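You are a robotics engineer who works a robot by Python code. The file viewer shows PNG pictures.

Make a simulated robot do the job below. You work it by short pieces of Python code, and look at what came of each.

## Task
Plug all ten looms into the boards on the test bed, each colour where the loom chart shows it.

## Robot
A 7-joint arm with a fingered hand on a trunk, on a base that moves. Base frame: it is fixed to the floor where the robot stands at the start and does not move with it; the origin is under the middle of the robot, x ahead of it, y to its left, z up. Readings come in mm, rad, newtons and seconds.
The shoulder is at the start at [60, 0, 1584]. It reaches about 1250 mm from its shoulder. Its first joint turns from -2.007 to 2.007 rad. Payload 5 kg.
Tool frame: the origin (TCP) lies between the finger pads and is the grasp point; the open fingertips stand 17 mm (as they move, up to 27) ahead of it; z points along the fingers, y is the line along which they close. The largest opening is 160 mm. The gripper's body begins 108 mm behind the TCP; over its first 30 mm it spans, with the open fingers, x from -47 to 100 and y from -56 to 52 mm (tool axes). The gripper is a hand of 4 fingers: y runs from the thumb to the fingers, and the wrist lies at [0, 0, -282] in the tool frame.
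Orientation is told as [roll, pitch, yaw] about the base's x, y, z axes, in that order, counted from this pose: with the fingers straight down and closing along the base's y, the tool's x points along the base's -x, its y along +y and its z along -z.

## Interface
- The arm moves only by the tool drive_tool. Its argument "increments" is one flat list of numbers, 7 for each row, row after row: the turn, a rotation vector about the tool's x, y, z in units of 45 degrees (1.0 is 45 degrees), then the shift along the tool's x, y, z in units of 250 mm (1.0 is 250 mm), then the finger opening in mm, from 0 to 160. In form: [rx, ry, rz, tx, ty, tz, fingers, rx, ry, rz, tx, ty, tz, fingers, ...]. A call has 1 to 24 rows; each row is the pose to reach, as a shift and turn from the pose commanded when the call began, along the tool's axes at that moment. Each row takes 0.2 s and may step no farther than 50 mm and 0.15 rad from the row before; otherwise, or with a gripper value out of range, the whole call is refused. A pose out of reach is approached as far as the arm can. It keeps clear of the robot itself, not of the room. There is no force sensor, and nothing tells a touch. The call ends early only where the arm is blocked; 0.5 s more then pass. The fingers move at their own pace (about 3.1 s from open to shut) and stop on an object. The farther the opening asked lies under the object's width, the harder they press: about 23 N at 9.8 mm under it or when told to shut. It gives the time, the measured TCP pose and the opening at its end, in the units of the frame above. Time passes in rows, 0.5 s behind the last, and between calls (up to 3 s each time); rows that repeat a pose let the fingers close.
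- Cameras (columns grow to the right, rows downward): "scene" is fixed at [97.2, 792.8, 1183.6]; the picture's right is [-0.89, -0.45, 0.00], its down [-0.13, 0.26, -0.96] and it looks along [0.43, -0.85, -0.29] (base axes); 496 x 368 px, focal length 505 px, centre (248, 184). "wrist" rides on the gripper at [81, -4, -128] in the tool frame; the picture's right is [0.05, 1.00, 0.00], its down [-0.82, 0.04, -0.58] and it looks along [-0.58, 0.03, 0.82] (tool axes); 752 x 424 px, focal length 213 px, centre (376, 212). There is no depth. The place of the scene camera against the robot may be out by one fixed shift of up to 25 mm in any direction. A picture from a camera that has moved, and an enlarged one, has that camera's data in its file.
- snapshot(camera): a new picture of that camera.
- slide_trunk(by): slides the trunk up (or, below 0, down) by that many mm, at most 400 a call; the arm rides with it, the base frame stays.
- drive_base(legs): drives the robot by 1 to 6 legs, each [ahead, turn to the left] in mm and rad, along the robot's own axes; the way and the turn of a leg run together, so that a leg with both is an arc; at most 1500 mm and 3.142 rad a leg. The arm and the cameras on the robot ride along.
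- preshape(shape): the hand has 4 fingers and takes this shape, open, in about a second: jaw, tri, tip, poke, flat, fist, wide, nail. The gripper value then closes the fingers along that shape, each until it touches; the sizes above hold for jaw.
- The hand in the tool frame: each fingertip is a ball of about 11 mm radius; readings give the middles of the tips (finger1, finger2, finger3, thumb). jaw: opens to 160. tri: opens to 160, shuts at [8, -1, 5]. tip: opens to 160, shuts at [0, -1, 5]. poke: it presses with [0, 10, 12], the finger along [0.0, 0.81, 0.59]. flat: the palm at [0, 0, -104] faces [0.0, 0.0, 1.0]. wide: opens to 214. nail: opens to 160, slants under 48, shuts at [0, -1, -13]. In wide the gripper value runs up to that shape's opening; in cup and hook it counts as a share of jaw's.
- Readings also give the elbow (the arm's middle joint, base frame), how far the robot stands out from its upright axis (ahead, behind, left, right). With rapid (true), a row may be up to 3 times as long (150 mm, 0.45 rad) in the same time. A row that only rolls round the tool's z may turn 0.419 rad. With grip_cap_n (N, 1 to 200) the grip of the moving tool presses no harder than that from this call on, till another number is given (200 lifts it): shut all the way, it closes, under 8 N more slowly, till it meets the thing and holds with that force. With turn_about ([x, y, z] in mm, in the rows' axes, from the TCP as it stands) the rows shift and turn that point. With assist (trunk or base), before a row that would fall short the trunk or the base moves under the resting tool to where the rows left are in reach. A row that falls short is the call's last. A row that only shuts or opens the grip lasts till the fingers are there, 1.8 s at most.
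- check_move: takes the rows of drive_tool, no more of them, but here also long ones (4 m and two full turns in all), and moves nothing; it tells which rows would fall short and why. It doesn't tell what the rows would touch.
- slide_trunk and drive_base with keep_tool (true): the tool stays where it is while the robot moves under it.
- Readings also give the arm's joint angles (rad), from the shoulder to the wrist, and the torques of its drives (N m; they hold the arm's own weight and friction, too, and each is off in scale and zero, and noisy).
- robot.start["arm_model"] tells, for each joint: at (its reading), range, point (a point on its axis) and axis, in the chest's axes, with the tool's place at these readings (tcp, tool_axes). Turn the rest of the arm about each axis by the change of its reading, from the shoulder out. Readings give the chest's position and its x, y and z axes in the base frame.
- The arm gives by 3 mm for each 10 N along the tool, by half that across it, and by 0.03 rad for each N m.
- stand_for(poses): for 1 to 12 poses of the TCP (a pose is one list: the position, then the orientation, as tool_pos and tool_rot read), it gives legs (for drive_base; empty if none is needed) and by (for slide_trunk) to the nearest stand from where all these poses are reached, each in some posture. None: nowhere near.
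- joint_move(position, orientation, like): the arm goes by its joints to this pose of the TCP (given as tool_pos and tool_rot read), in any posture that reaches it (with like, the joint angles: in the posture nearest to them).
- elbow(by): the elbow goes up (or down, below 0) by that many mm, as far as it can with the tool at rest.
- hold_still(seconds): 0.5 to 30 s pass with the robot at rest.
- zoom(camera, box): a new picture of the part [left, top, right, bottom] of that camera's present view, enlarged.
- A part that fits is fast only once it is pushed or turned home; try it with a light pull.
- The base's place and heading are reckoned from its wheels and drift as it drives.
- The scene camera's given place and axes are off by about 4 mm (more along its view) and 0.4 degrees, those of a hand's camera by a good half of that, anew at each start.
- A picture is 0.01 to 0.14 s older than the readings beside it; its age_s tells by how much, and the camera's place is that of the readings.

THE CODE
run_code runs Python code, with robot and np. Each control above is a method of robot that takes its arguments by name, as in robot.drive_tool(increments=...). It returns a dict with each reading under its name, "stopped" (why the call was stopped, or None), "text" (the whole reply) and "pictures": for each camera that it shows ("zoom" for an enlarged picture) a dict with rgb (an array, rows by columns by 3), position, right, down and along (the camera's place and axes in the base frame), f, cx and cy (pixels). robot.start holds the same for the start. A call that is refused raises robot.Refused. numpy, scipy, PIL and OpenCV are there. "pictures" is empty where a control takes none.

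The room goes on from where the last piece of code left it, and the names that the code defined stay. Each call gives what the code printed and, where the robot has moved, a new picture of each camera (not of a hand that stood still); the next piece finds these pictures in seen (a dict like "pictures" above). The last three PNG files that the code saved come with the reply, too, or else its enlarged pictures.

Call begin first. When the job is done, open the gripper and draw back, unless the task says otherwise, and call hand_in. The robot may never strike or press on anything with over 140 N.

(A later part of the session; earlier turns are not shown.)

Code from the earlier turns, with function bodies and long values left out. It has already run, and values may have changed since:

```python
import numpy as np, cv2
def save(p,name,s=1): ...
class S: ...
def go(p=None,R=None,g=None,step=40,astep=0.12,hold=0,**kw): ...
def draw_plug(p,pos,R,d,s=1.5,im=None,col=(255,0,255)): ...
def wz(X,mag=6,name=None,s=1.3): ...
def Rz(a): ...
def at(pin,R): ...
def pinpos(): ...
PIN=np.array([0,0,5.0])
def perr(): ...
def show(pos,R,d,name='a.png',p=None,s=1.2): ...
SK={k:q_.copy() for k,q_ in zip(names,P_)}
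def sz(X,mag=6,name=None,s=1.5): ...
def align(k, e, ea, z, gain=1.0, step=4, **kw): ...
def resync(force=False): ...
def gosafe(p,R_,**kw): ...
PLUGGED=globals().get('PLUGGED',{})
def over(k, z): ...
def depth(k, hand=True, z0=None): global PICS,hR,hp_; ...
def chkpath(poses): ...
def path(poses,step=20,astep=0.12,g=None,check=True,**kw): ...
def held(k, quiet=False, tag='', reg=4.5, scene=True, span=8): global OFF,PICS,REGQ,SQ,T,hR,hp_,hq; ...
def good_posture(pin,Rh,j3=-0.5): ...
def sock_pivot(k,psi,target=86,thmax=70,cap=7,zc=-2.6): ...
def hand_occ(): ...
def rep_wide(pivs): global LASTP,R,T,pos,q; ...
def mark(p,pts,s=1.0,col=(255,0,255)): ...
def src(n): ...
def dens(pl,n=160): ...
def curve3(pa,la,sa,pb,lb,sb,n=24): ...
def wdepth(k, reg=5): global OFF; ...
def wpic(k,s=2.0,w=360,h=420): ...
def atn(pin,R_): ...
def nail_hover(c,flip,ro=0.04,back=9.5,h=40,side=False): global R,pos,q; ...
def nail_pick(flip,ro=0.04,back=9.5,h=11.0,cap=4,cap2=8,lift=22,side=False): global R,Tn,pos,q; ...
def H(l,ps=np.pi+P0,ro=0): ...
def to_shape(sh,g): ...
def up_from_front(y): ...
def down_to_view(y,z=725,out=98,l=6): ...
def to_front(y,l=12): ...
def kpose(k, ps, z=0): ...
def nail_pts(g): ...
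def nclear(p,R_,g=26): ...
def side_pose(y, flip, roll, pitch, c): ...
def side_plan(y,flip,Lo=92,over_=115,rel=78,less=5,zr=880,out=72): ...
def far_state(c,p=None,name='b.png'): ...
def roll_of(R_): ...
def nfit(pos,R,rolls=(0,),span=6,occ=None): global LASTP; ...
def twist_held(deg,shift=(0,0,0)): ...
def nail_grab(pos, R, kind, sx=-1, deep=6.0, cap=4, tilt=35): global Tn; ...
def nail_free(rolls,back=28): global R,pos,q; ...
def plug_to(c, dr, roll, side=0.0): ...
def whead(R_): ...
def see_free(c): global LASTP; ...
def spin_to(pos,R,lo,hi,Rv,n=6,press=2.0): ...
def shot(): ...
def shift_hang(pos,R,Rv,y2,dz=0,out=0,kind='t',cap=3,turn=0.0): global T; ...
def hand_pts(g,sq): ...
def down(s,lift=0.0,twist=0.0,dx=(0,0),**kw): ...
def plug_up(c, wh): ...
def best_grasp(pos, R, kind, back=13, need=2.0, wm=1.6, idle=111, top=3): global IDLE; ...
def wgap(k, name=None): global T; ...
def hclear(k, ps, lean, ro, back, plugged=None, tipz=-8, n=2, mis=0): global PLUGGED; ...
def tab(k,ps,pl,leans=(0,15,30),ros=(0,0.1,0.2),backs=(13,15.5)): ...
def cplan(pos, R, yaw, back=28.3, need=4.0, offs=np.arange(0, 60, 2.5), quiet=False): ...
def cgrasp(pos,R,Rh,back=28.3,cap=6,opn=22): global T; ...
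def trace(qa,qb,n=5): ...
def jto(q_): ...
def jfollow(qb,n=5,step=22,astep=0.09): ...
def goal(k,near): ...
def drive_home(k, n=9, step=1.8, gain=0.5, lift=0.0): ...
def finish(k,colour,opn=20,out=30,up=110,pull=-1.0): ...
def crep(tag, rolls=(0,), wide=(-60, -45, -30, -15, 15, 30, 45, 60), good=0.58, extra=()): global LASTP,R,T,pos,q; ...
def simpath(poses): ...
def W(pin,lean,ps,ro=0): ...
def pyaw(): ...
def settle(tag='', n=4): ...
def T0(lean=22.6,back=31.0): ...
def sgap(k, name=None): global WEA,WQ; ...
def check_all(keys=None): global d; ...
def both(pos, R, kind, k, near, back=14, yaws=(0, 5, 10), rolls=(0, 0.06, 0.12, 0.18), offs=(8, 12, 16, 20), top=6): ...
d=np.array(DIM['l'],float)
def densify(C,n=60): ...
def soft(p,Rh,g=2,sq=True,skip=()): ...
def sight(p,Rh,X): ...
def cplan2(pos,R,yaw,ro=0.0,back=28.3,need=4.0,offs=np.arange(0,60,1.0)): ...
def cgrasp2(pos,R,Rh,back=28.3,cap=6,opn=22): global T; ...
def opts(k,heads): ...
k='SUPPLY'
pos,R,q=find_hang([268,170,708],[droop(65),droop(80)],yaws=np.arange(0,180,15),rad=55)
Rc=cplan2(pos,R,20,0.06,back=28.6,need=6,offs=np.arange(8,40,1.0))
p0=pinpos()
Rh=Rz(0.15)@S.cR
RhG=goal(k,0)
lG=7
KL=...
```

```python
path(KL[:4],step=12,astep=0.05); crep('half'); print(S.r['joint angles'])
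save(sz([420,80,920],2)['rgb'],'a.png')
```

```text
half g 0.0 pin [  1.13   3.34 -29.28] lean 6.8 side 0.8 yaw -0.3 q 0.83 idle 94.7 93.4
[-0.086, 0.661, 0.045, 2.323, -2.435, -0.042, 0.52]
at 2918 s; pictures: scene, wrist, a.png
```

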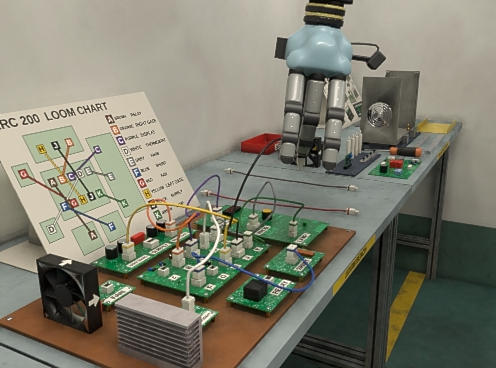

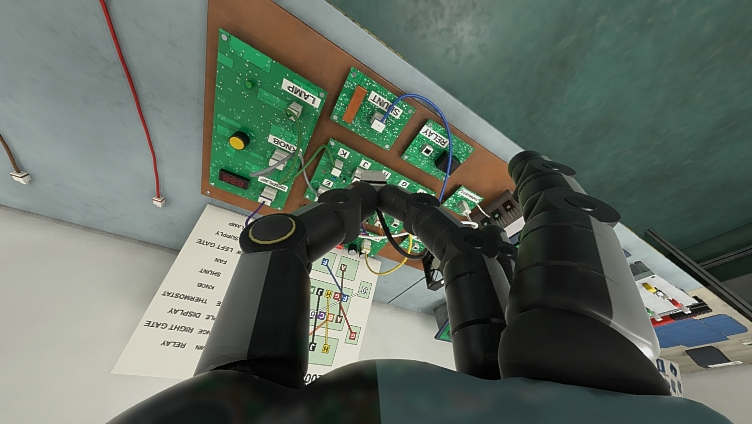

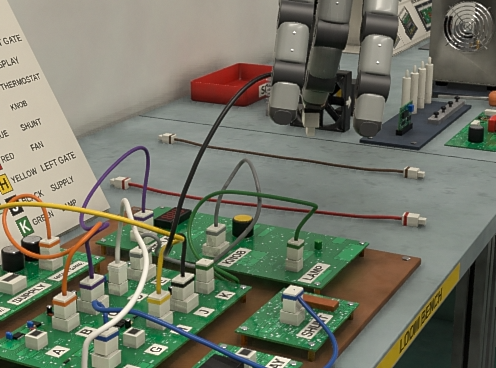

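```python
path(KL[4:6],step=12,astep=0.06); crep('280'); print(S.r['joint angles'])
save(sz([480,60,920],2)['rgb'],'a.png')
```

```text
280 g 0.0 pin [  0.7    3.39 -28.74] lean 6.6 side 0.8 yaw -0.2 q 0.90 idle 94.7 93.4
[-0.168, 0.768, -0.262, 1.925, -2.539, -0.586, -0.756]
at 2923 s; pictures: scene, wrist, a.png
```

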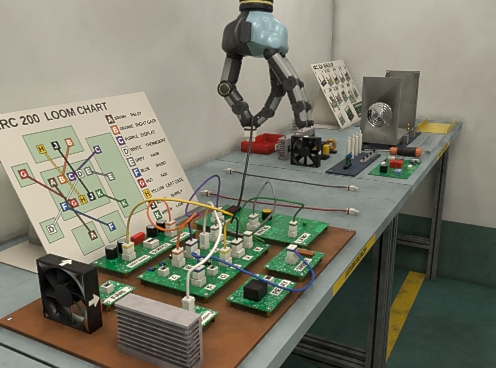

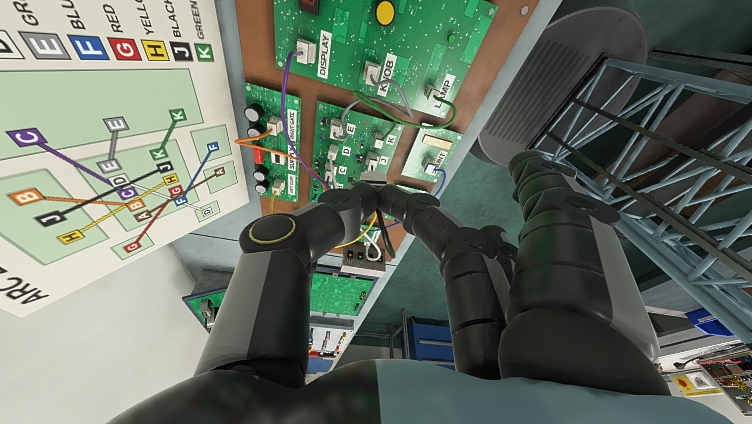

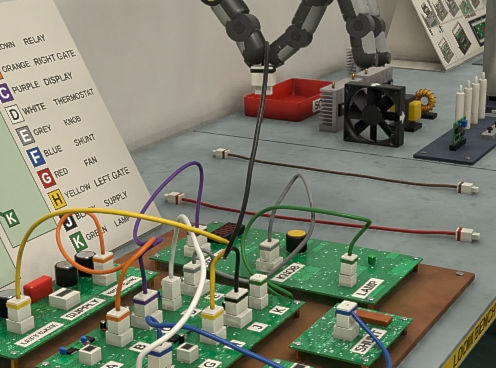

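```python
pS=sz([480,110,875],6,'a.png',2); pA=wz([480,110,870],5,'b.png',1.3)
check_all(['J','H','LGATE'])
```

```text
{'J': (-8.5, 2.34), 'H': (-8.75, 1.97), 'LGATE': (-8.75, 2.1)}
at 2923 s; pictures: a.png, b.png
```

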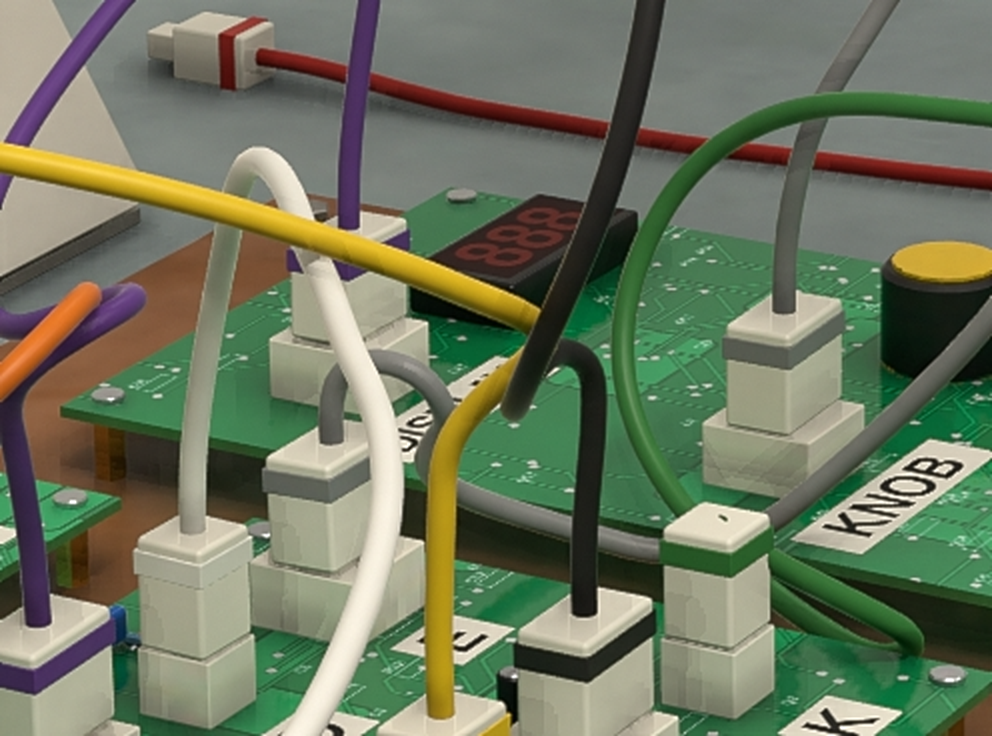

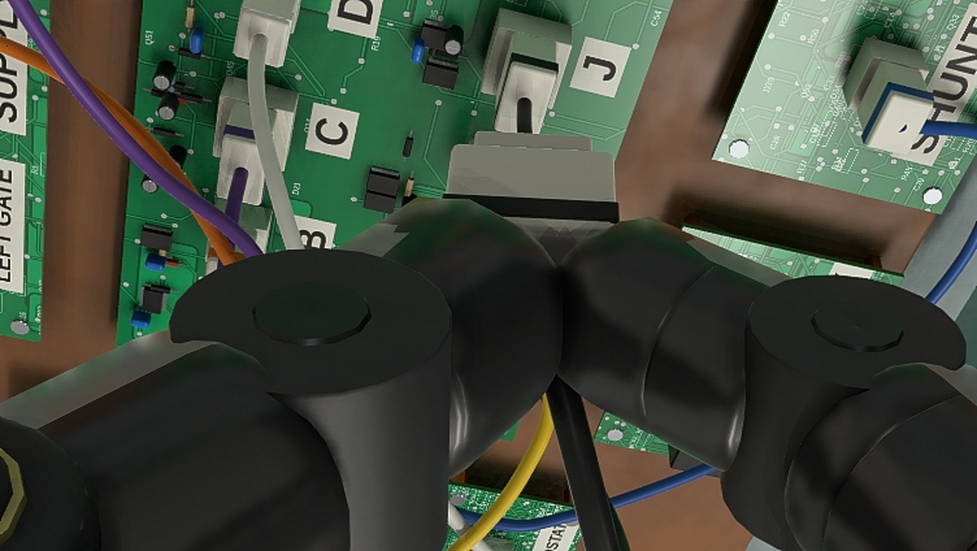

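```python
path([W([420,10,1015],8,240),W([350,60,985],8,200),W([320,75,950],8,190)],step=10,astep=0.06); crep('back')
pS=sz([465,120,880],6,'a.png',1.6); pA=wz([465,125,875],4,'b.png',1.3)
```

```text
back g 0.0 pin [  0.96   3.35 -29.2 ] lean 6.5 side 0.9 yaw -0.4 q 0.86 idle 94.7 93.4
at 2930 s; pictures: scene, wrist, a.png, b.png
```

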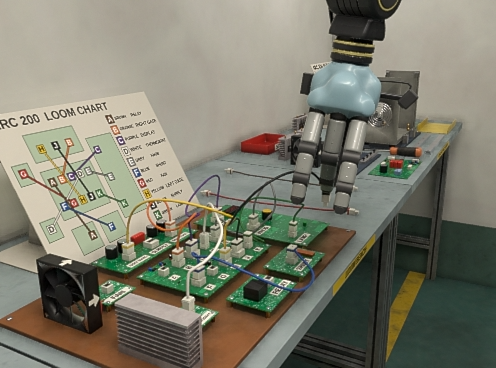

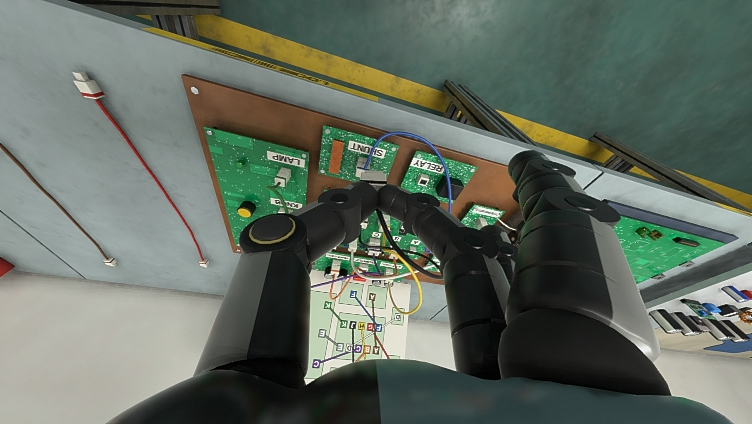

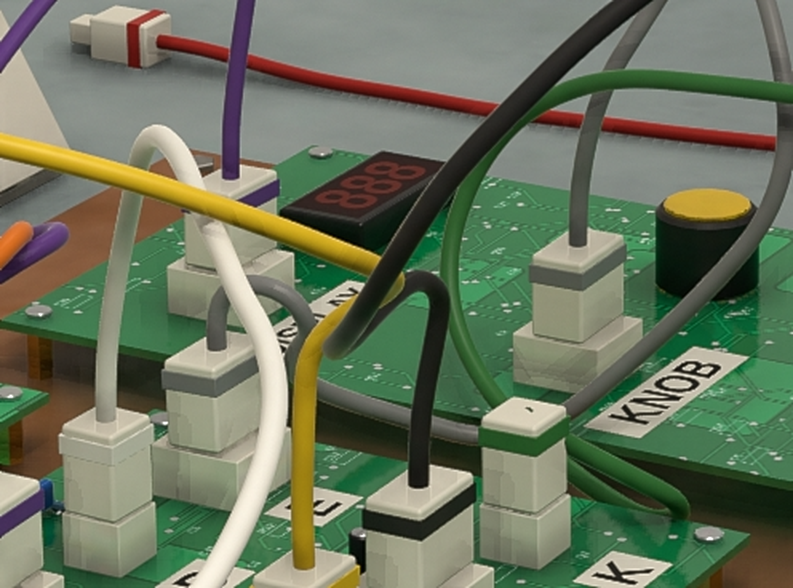

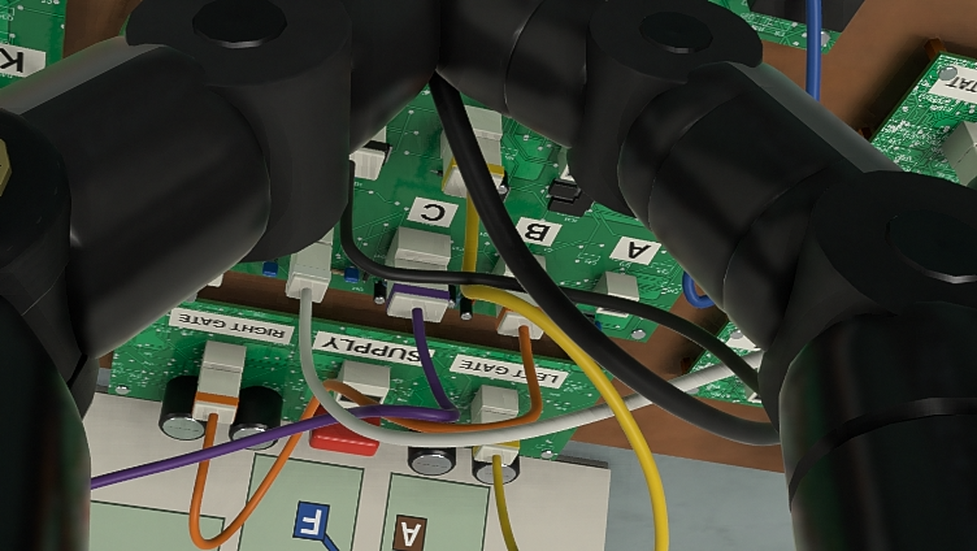

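```python
path([W([312,50,1010],8,195)],step=6,astep=0.06); crep('drawn')
print(np.linalg.norm(pinpos()-SK['J']-[0,0,18]))
pS=sz([420,90,930],2.5,'a.png',1.6)
```

```text
drawn g 0.0 pin [  0.76   3.3  -28.95] lean 6.4 side 0.8 yaw -0.3 q 0.89 idle 94.7 93.4
248.74032855887364
at 2932 s; pictures: scene, wrist, a.png
```

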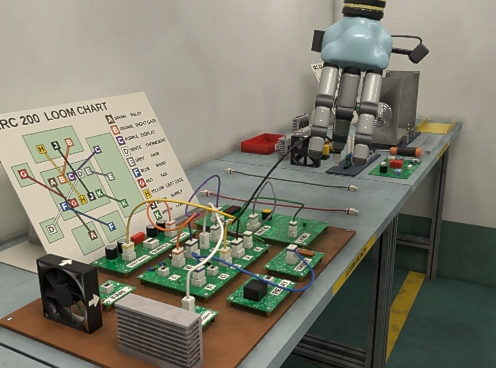

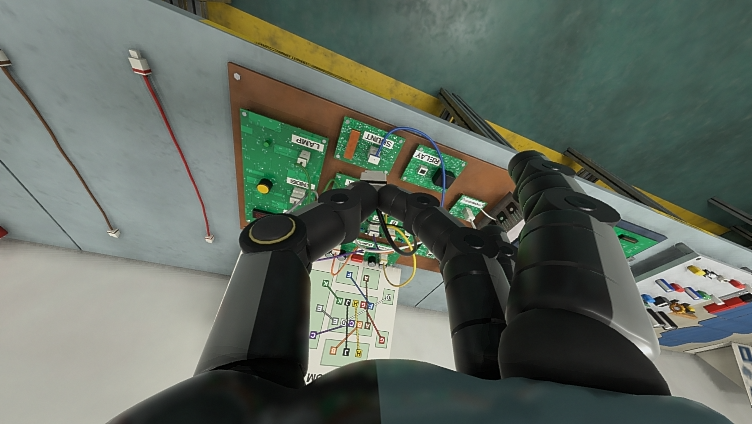

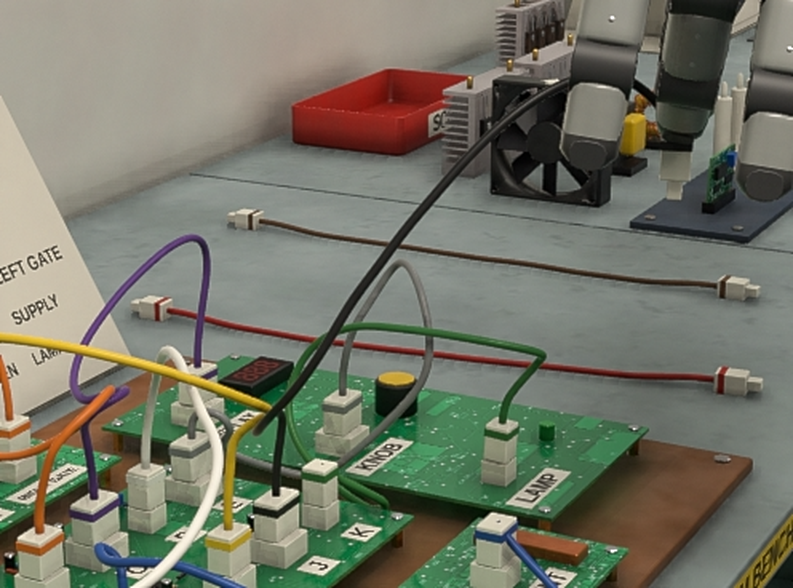

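```python
path([W([300,40,1016],8,195)],step=4,astep=0.06); print(np.linalg.norm(pinpos()-SK['J']-[0,0,18])); pS=sz([465,110,880],5,'a.png',1.3); check_all(['J','H'])
path([W([290,32,1021],8,195)],step=4,astep=0.06); print(np.linalg.norm(pinpos()-SK['J']-[0,0,18])); crep('drawn'); check_all(['J','H']); pS=sz([465,110,880],5,'b.png',1.3); pA=wz([465,125,875],5,'c.png',1.2)
```

```text
262.80728221101845
{'J': (-8.5, 2.37), 'H': (-8.75, 1.94)}
274.69134745068527
drawn g 0.0 pin [  0.77   3.31 -28.96] lean 6.4 side 0.8 yaw -0.2 q 0.87 idle 94.7 93.4
{'J': (-8.5, 2.39), 'H': (-8.75, 1.94)}
at 2935 s; pictures: scene, wrist, a.png, b.png, c.png
```

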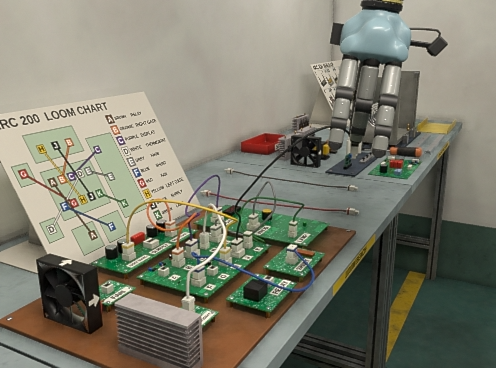

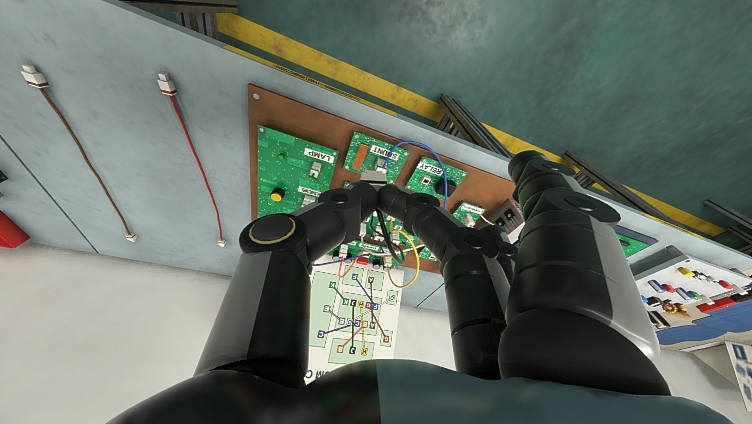

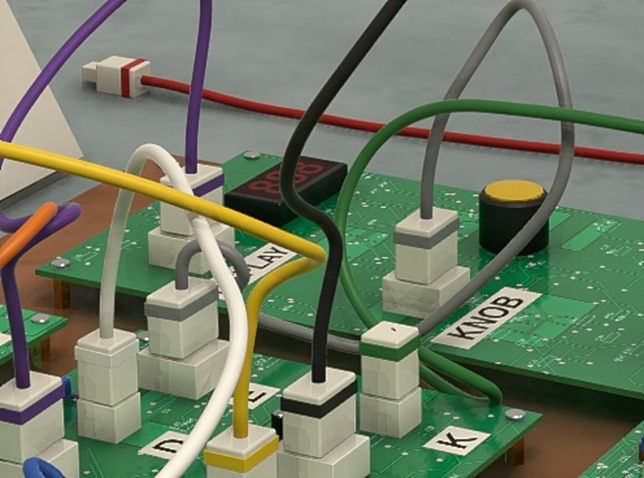

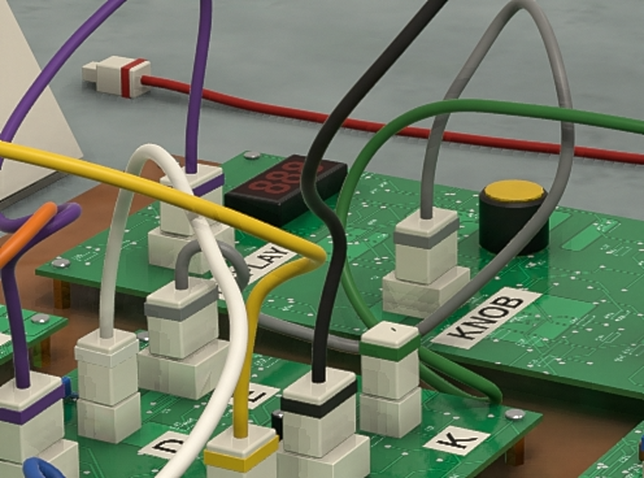

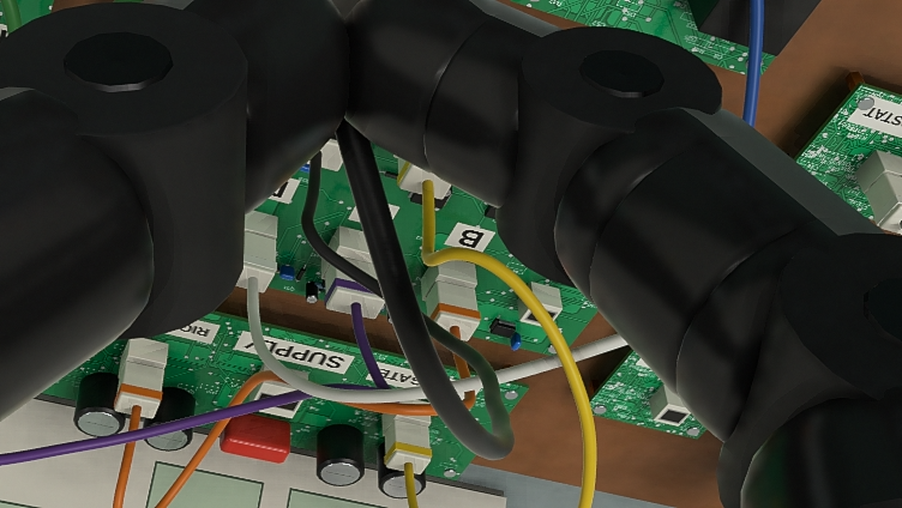

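```python
KL2=[W([345,15,1035],8,212),W([415,-10,1055],8,243),W([490,-15,1058],8,280),W([570,30,1048],8,322),W([618,100,1010],lG,352)]
print([int(np.linalg.norm(p+R_@PIN-SK['J']-[0,0,18])) for p,R_ in KL2])
path(KL2[:3],step=10,astep=0.06); pS=sz([480,70,930],2.5,'a.png',1.4)
path(KL2[3:],step=10,astep=0.06); crep('above'); print(S.r['joint angles']); pS=sz([560,90,920],2.5,'b.png',1.4); check_all(['J','H'])
```

```text
[255, 253, 250, 243, 228]
above g 0.0 pin [  0.79   3.43 -29.05] lean 6.3 side 1.2 yaw -0.4 q 0.94 idle 94.7 93.4
[-0.48, 1.056, -0.527, 1.424, -2.531, -0.965, -1.709]
{'J': (-8.5, 2.37), 'H': (-8.75, 1.94)}
at 2946 s; pictures: scene, wrist, a.png, b.png
```

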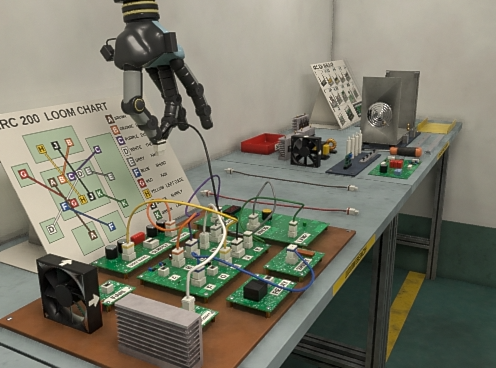

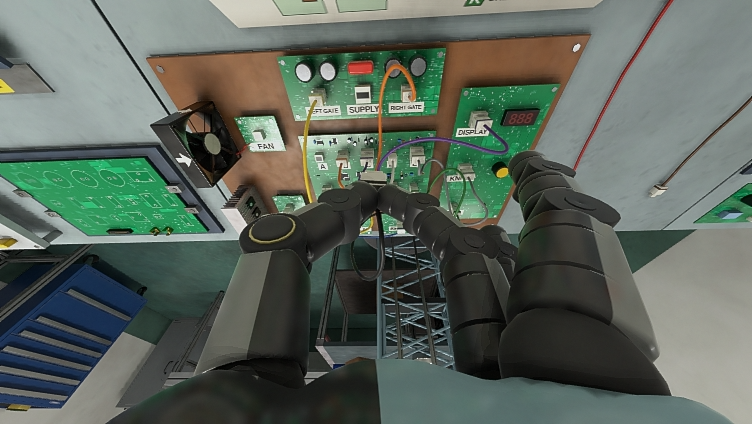

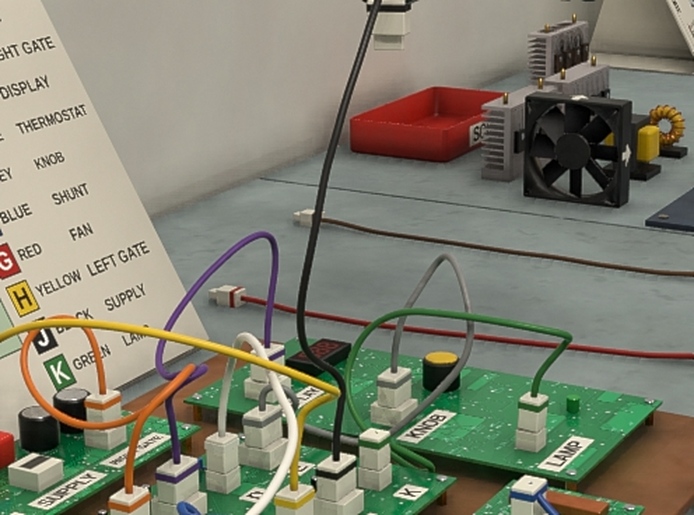

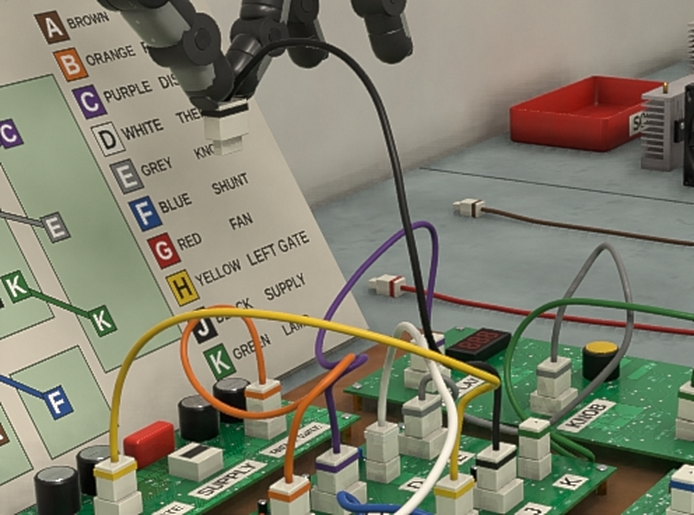

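```python
OFF=np.zeros(3)
p,Rh=over(k,48); gosafe(p,Rh,step=8,astep=0.04,hold=1,quiet=True); crep('48'); print(S.r['joint angles'])
pA=wz([640,118,840],4,'b.png',1.3); pS=sz([610,100,870],3.5,'a.png',1.6)
```

```text
48 g 0.0 pin [  0.73   3.49 -28.97] lean 6.3 side 1.3 yaw -0.5 q 0.92 idle 94.7 93.4
[-0.438, 1.239, -0.459, 1.292, -2.492, -0.878, -1.785]
at 2951 s; pictures: scene, wrist, b.png, a.png
```

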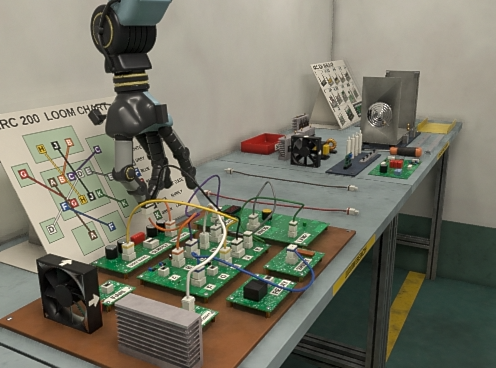

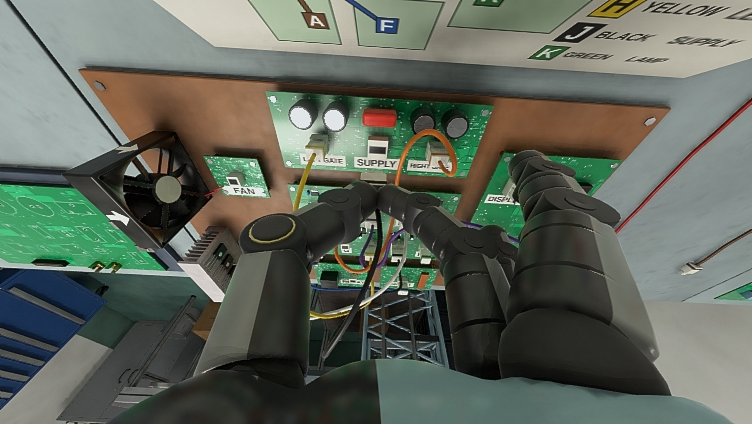

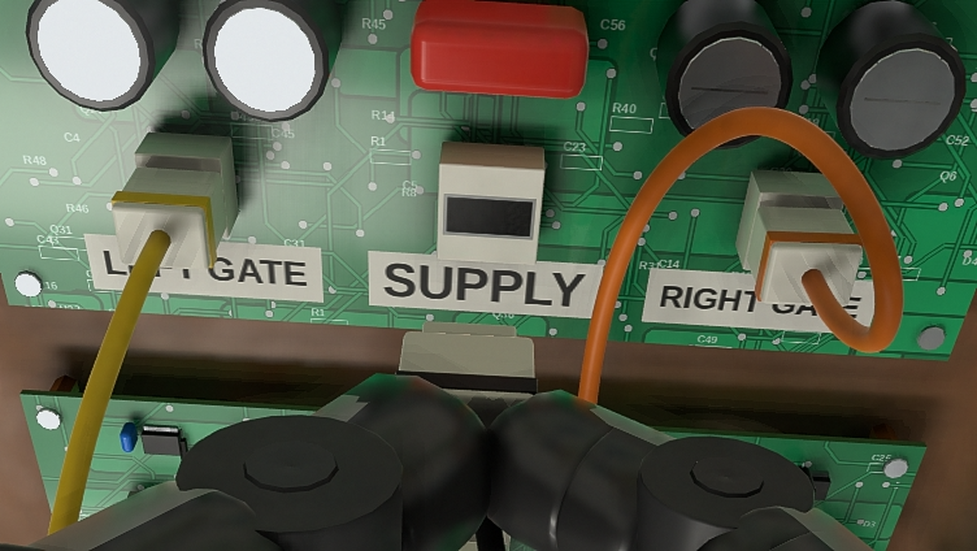

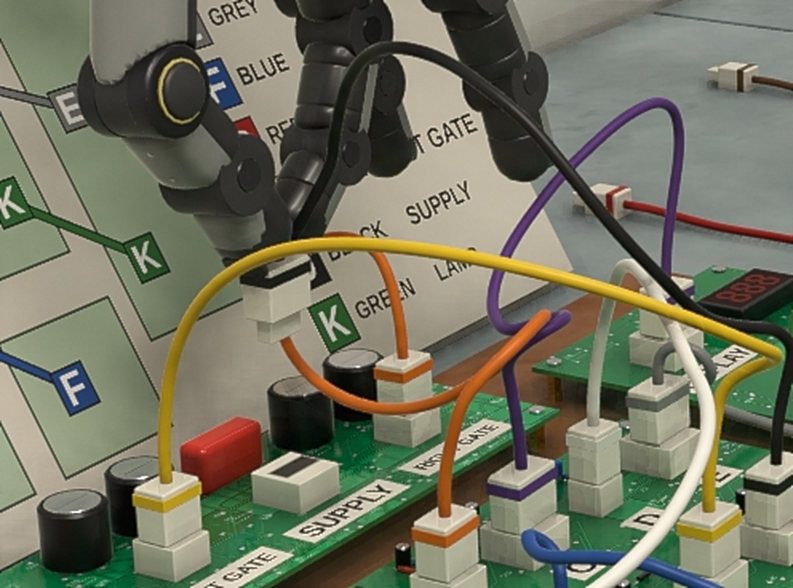

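```python
p,Rh=over(k,22); gosafe(p,Rh,step=5,astep=0.04,hold=1,quiet=True); e,ea=held(k,reg=6)
align(k,e,ea,10,step=3); e,ea=held(k,span=5)
align(k,e,ea,4,step=2); G0=perr()[0]; e,ea=held(k,span=5)
align(k,e,ea,1.5,step=2,hold=1); e,ea=held(k,span=5)
save(draw_plug(PICS[0],hp_,hR,d),'b.png'); pS=sz([620,100,850],4,'a.png',1.6)
```

```text
tip [ 0.77  1.96 20.18] ang [-0.1  0.1 -0. ] q 0.90 reg 56 35 dq 2.20 pin [  0.74   3.51 -29.04] piv 84 OFF [-0.94 -1.96  1.75] g 0.0
 tip [ 0.65  0.1  10.5 ] ang [ 0.  -0.2 -0. ] q 0.91 reg 31 28 dq 1.99 pin [  0.92   3.52 -29.25] piv 84 OFF [-1.66 -2.01  1.04] g 0.0
 tip [-0.75  1.17  4.45] ang [ 0.1 -0.1  0. ] q 0.89 reg 29 22 dq 1.94 pin [  0.98   3.47 -29.32] piv 84 OFF [-0.98 -3.2   0.52] g 0.0
 tip [ 0.31 -0.12  1.02] ang [ 0.3  0.  -0.2] q 0.93 reg 28 12 dq 1.89 pin [  0.94   3.38 -29.27] piv 84 OFF [-1.25 -2.99  1.07] g 0.0
at 2956 s; pictures: scene, wrist, b.png, a.png
```

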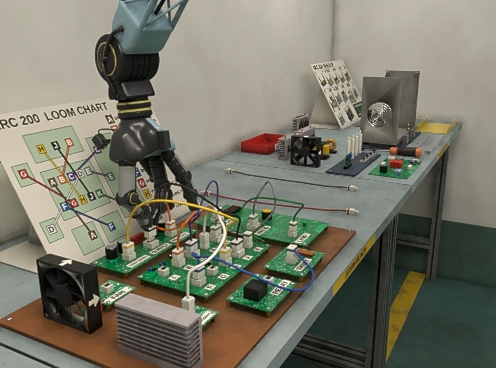

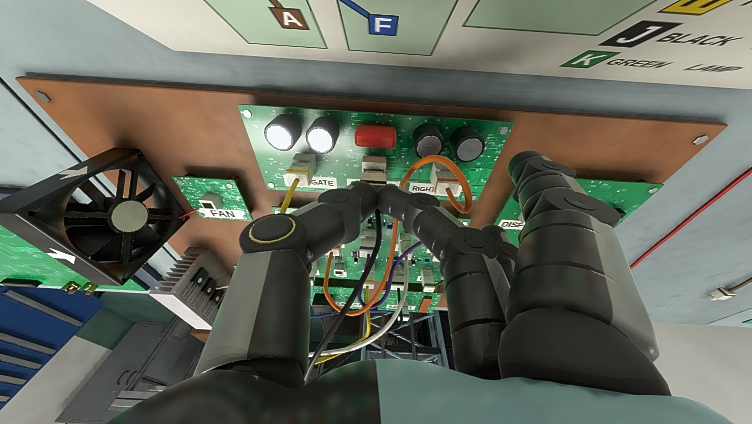

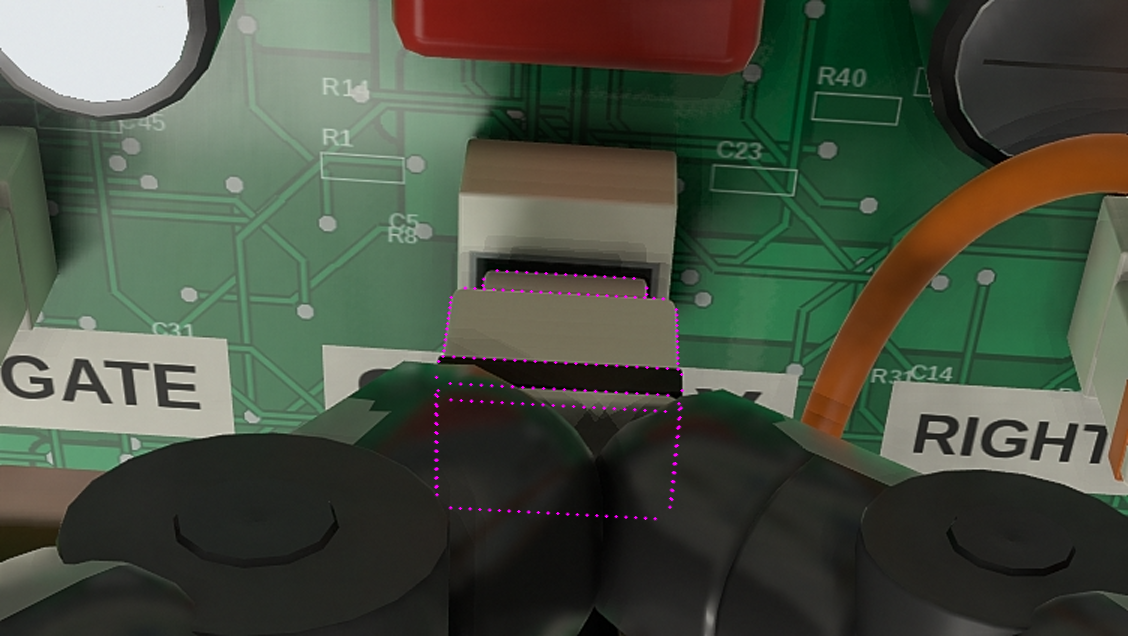

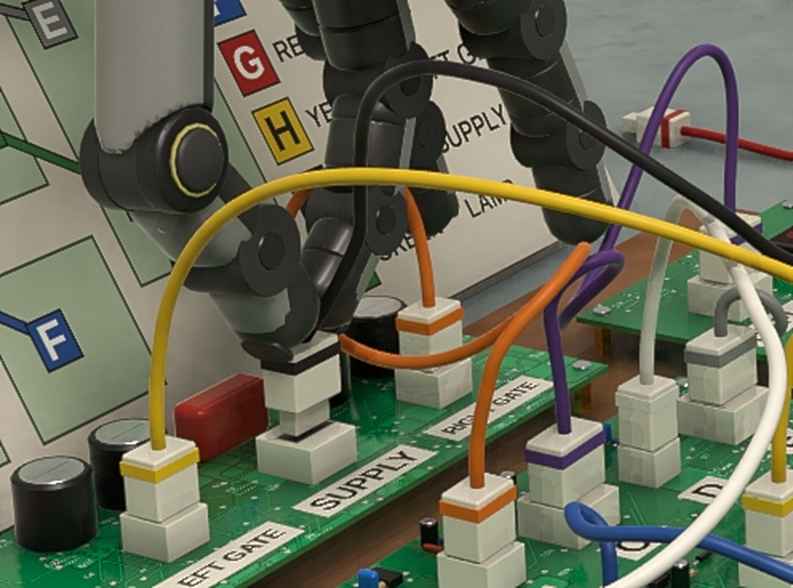

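```python
G0=perr()[0]
down(3.2,dx=(-0.2,0.1)); z=sgap(k)
down(1.8); z=sgap(k,'a.png')
if z<-1.2 and np.abs(WEA[:2]).max()<0.08:
    z=drive_home(k); print(z,depth(k))
pS=sz([620,100,850],4,'b.png',1.6)
```

```text
tip -0.8 c 1.93 (wrist -1.1) q 0.98 ang [ 0.6 -0.  -0.1] pin [  0.86   3.37 -29.11] give [-1.3 -0.9  0.4]
  tip -2.0 c 1.67 (wrist -1.9) q 0.99 ang [ 0.8 -1.4 -0.2] pin [  1.08   3.38 -28.92] give [-1.69 -0.89  0.59]
  tip -3.1 cc 0.20 q 0.99 ang [ 0.7 -1.  -0.2] pin [  1.     3.41 -28.86] give [-1.95 -0.23  0.99] g 0.0
  tip -4.2 cc 0.25 q 0.97 ang [ 0.7  0.1 -0.2] pin [  0.79   3.38 -28.79] give [-1.66 -0.83  2.5 ] g 0.0
  tip -6.3 cc 0.18 q 0.92 ang [ 0.8  1.2 -0.2] pin [  0.51   3.29 -28.66] give [-0.63  0.16  1.1 ] g 0.0
  tip -7.6 cc 0.17 q 0.91 ang [ 0.8  1.3 -0.2] pin [  0.47   3.3  -28.62] give [-0.44 -0.24  3.1 ] g 0.0
  tip -7.9 cc 0.17 q 0.88 ang [ 0.6  1.4 -0.2] pin [  0.42   3.45 -28.51] give [-0.34 -0.25  4.4 ] g 0.0
  tip -8.1 cc 0.17 q 0.86 ang [ 0.4  2.6 -0.2] pin [  0.27   3.43 -28.41] give [-0.24 -0.65  5.4 ] g 0.0
-8.116740594824705 (np.float64(-8.25), np.float64(2.59))
at 2961 s; pictures: scene, wrist, a.png, b.png
```

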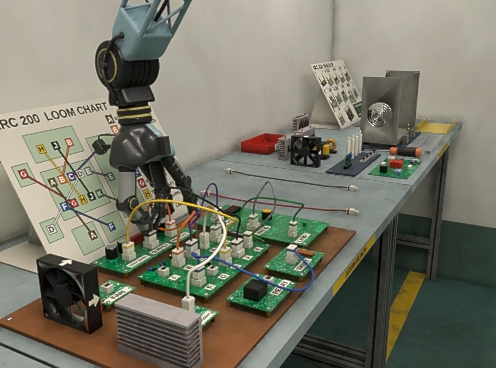

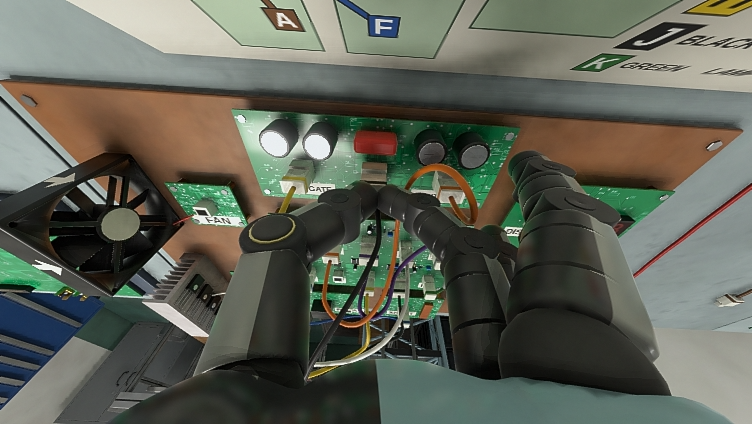

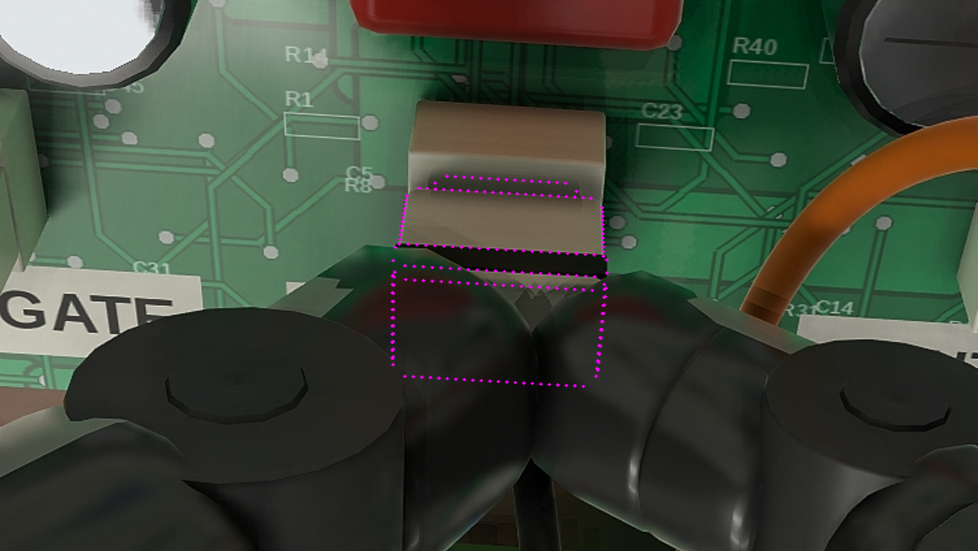

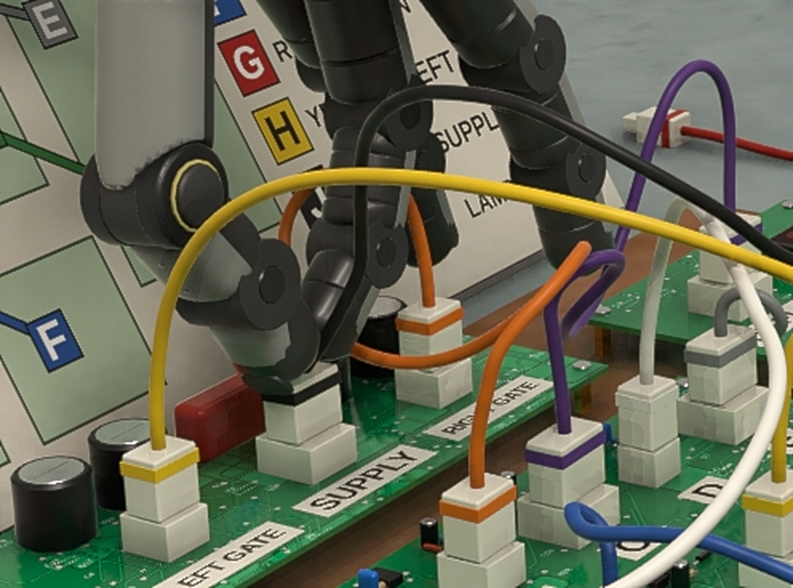

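```python
down(1.5,dx=(-0.6,0)); sgap(k)
g0=(perr()[0]-G0)[2]
go(S.cp+[0,0,g0+1.5],step=1.5,quiet=True,contact=True); sgap(k)
go(S.cp+[0,0,0.8],step=1.5,quiet=True,contact=True); sgap(k)
down(5.5); sgap(k); down(1.8); sgap(k)
go(S.cp+[0,0,max(0,(perr()[0]-G0)[2]-1)],step=1.5,quiet=True,contact=True)
go(g=12,hold=4,quiet=True,contact=True); PLUGGED[k]='black'; resync()
pS=sz([610,80,860],4,'a.png',1.6)
```

```text
tip -8.2 c 3.22 (wrist -8.2) q 0.88 ang [ 0.3  2.4 -0.1] pin [  0.25   3.39 -28.21] give [ 0.17 -0.57  6.7 ]
  tip -8.2 c 2.02 (wrist -8.1) q 0.87 ang [ 0.3  1.  -0.1] pin [  0.41   3.41 -28.29] give [-1.02  1.24 -0.91]
  tip -8.8 c 1.94 (wrist -7.8) q 0.92 ang [-0.2 -2.4 -0.1] pin [  0.93   3.33 -28.56] give [-1.34 -0.85 -2.51]
  tip -8.2 c 2.7 (wrist -8.2) q 0.86 ang [ 0.2  0.5 -0.1] pin [  0.7    3.28 -28.59] give [0.27 0.53 4.1 ]
  tip -8.2 c 2.97 (wrist -8.2) q 0.86 ang [ 0.1  1.5 -0.1] pin [  0.53   3.31 -28.42] give [0.77 0.43 5.6 ]
resync [ 1.57  3.66 -2.14] [ 7.21  4.8  -0.11]
at 2968 s; pictures: scene, wrist, a.png
```

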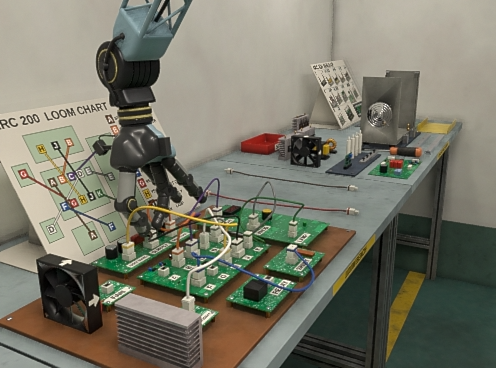

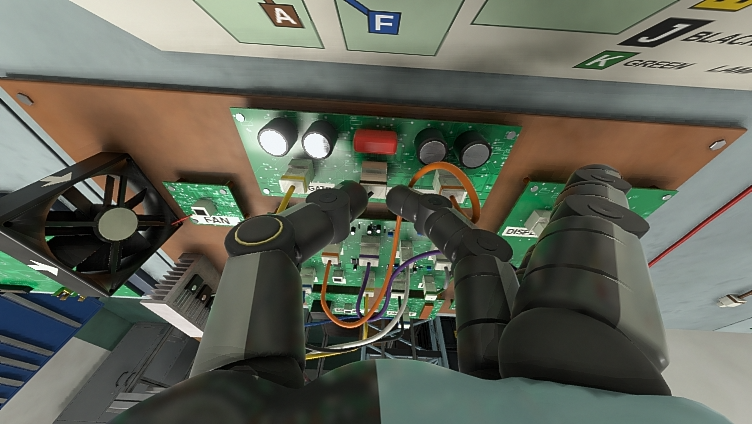

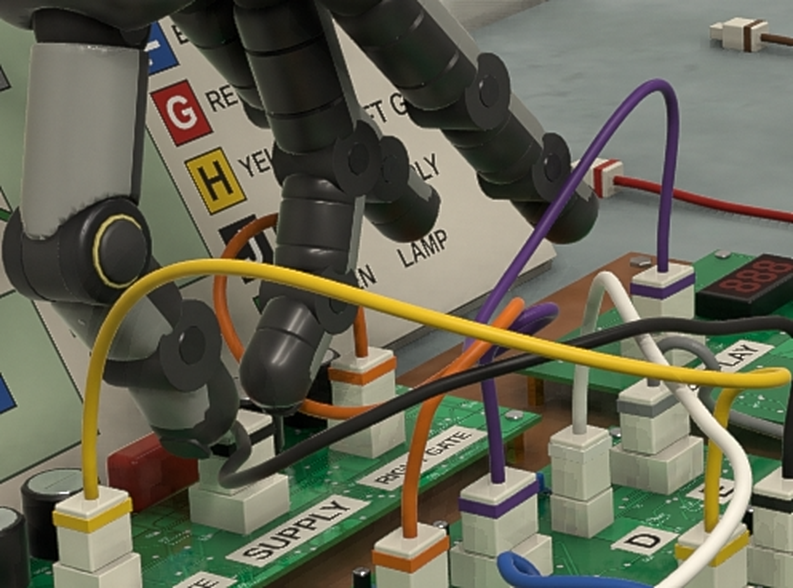

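```python
go(S.cp+[6,0,28],step=5,quiet=True); pS=sz([610,80,870],4,'a.png',1.4)
go(S.cp+[2,0,35],step=7,quiet=True); pS=sz([600,100,870],3.5,'b.png',1.4)
```

```text
at 2971 s; pictures: scene, wrist, a.png, b.png
```

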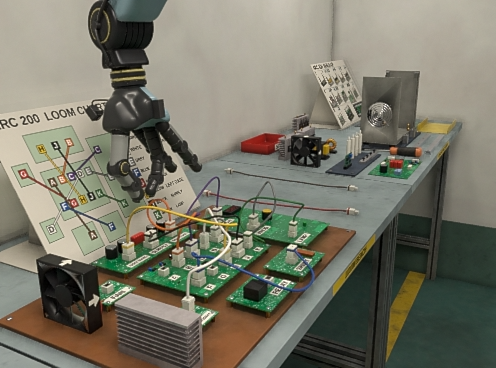

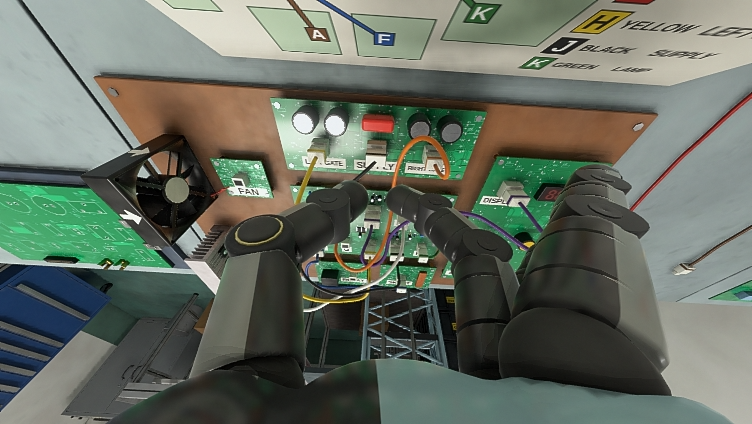

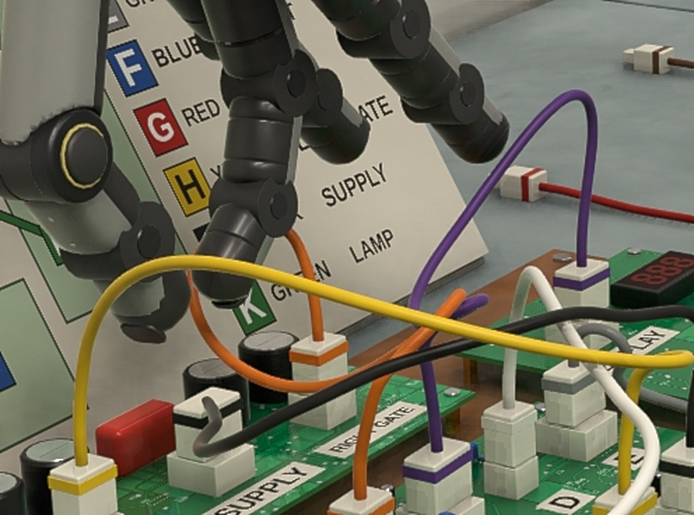

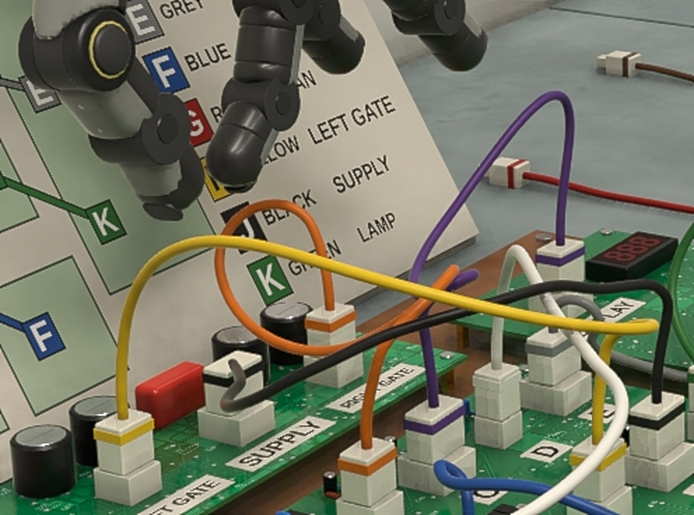

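```python
go(S.cp+[0,0,90],step=15,quiet=True); go(g=40,quiet=True); check_all()
go(at([560,130,1080],S.cR),S.cR,step=25,quiet=True)
ok=good_posture([540,170,1060],H(5)); go(hold=1,quiet=True)
pA=wz([520,185,860],2.6,'a.png',1.5); pS=sz([520,190,865],3.2,'b.png',2)
```

```text
{'SHUNT': (-8.75, 1.91), 'F': (-7.0, 1.66), 'E': (-8.0, 1.59), 'KNOB': (-8.5, 2.24), 'LAMP': (-8.25, 1.8), 'C': (-8.5, 2.27), 'DISPLAY': (-7.75, 1.61), 'B': (-8.75, 2.18), 'RGATE': (-8.75, 1.47), 'THERMO': (-8.75, 2.0), 'D': (-8.75, 1.73), 'H': (-8.75, 1.68), 'K': (-8.5, 2.03), 'LGATE': (-8.75, 2.11), 'J': (-8.5, 2.24), 'SUPPLY': (-8.75, 1.98)}
want [-0.65  0.8  -0.5   1.83 -2.53 -0.59  1.37]
joint move None [-0.93  0.96 -0.16] [-0.709, 0.813, -0.552, 1.827, -2.466, -0.602, 1.332]
resync [-0.93  0.96 -0.16] [-4.13 -3.52  0.43]
at 2982 s; pictures: scene, wrist, a.png, b.png
```

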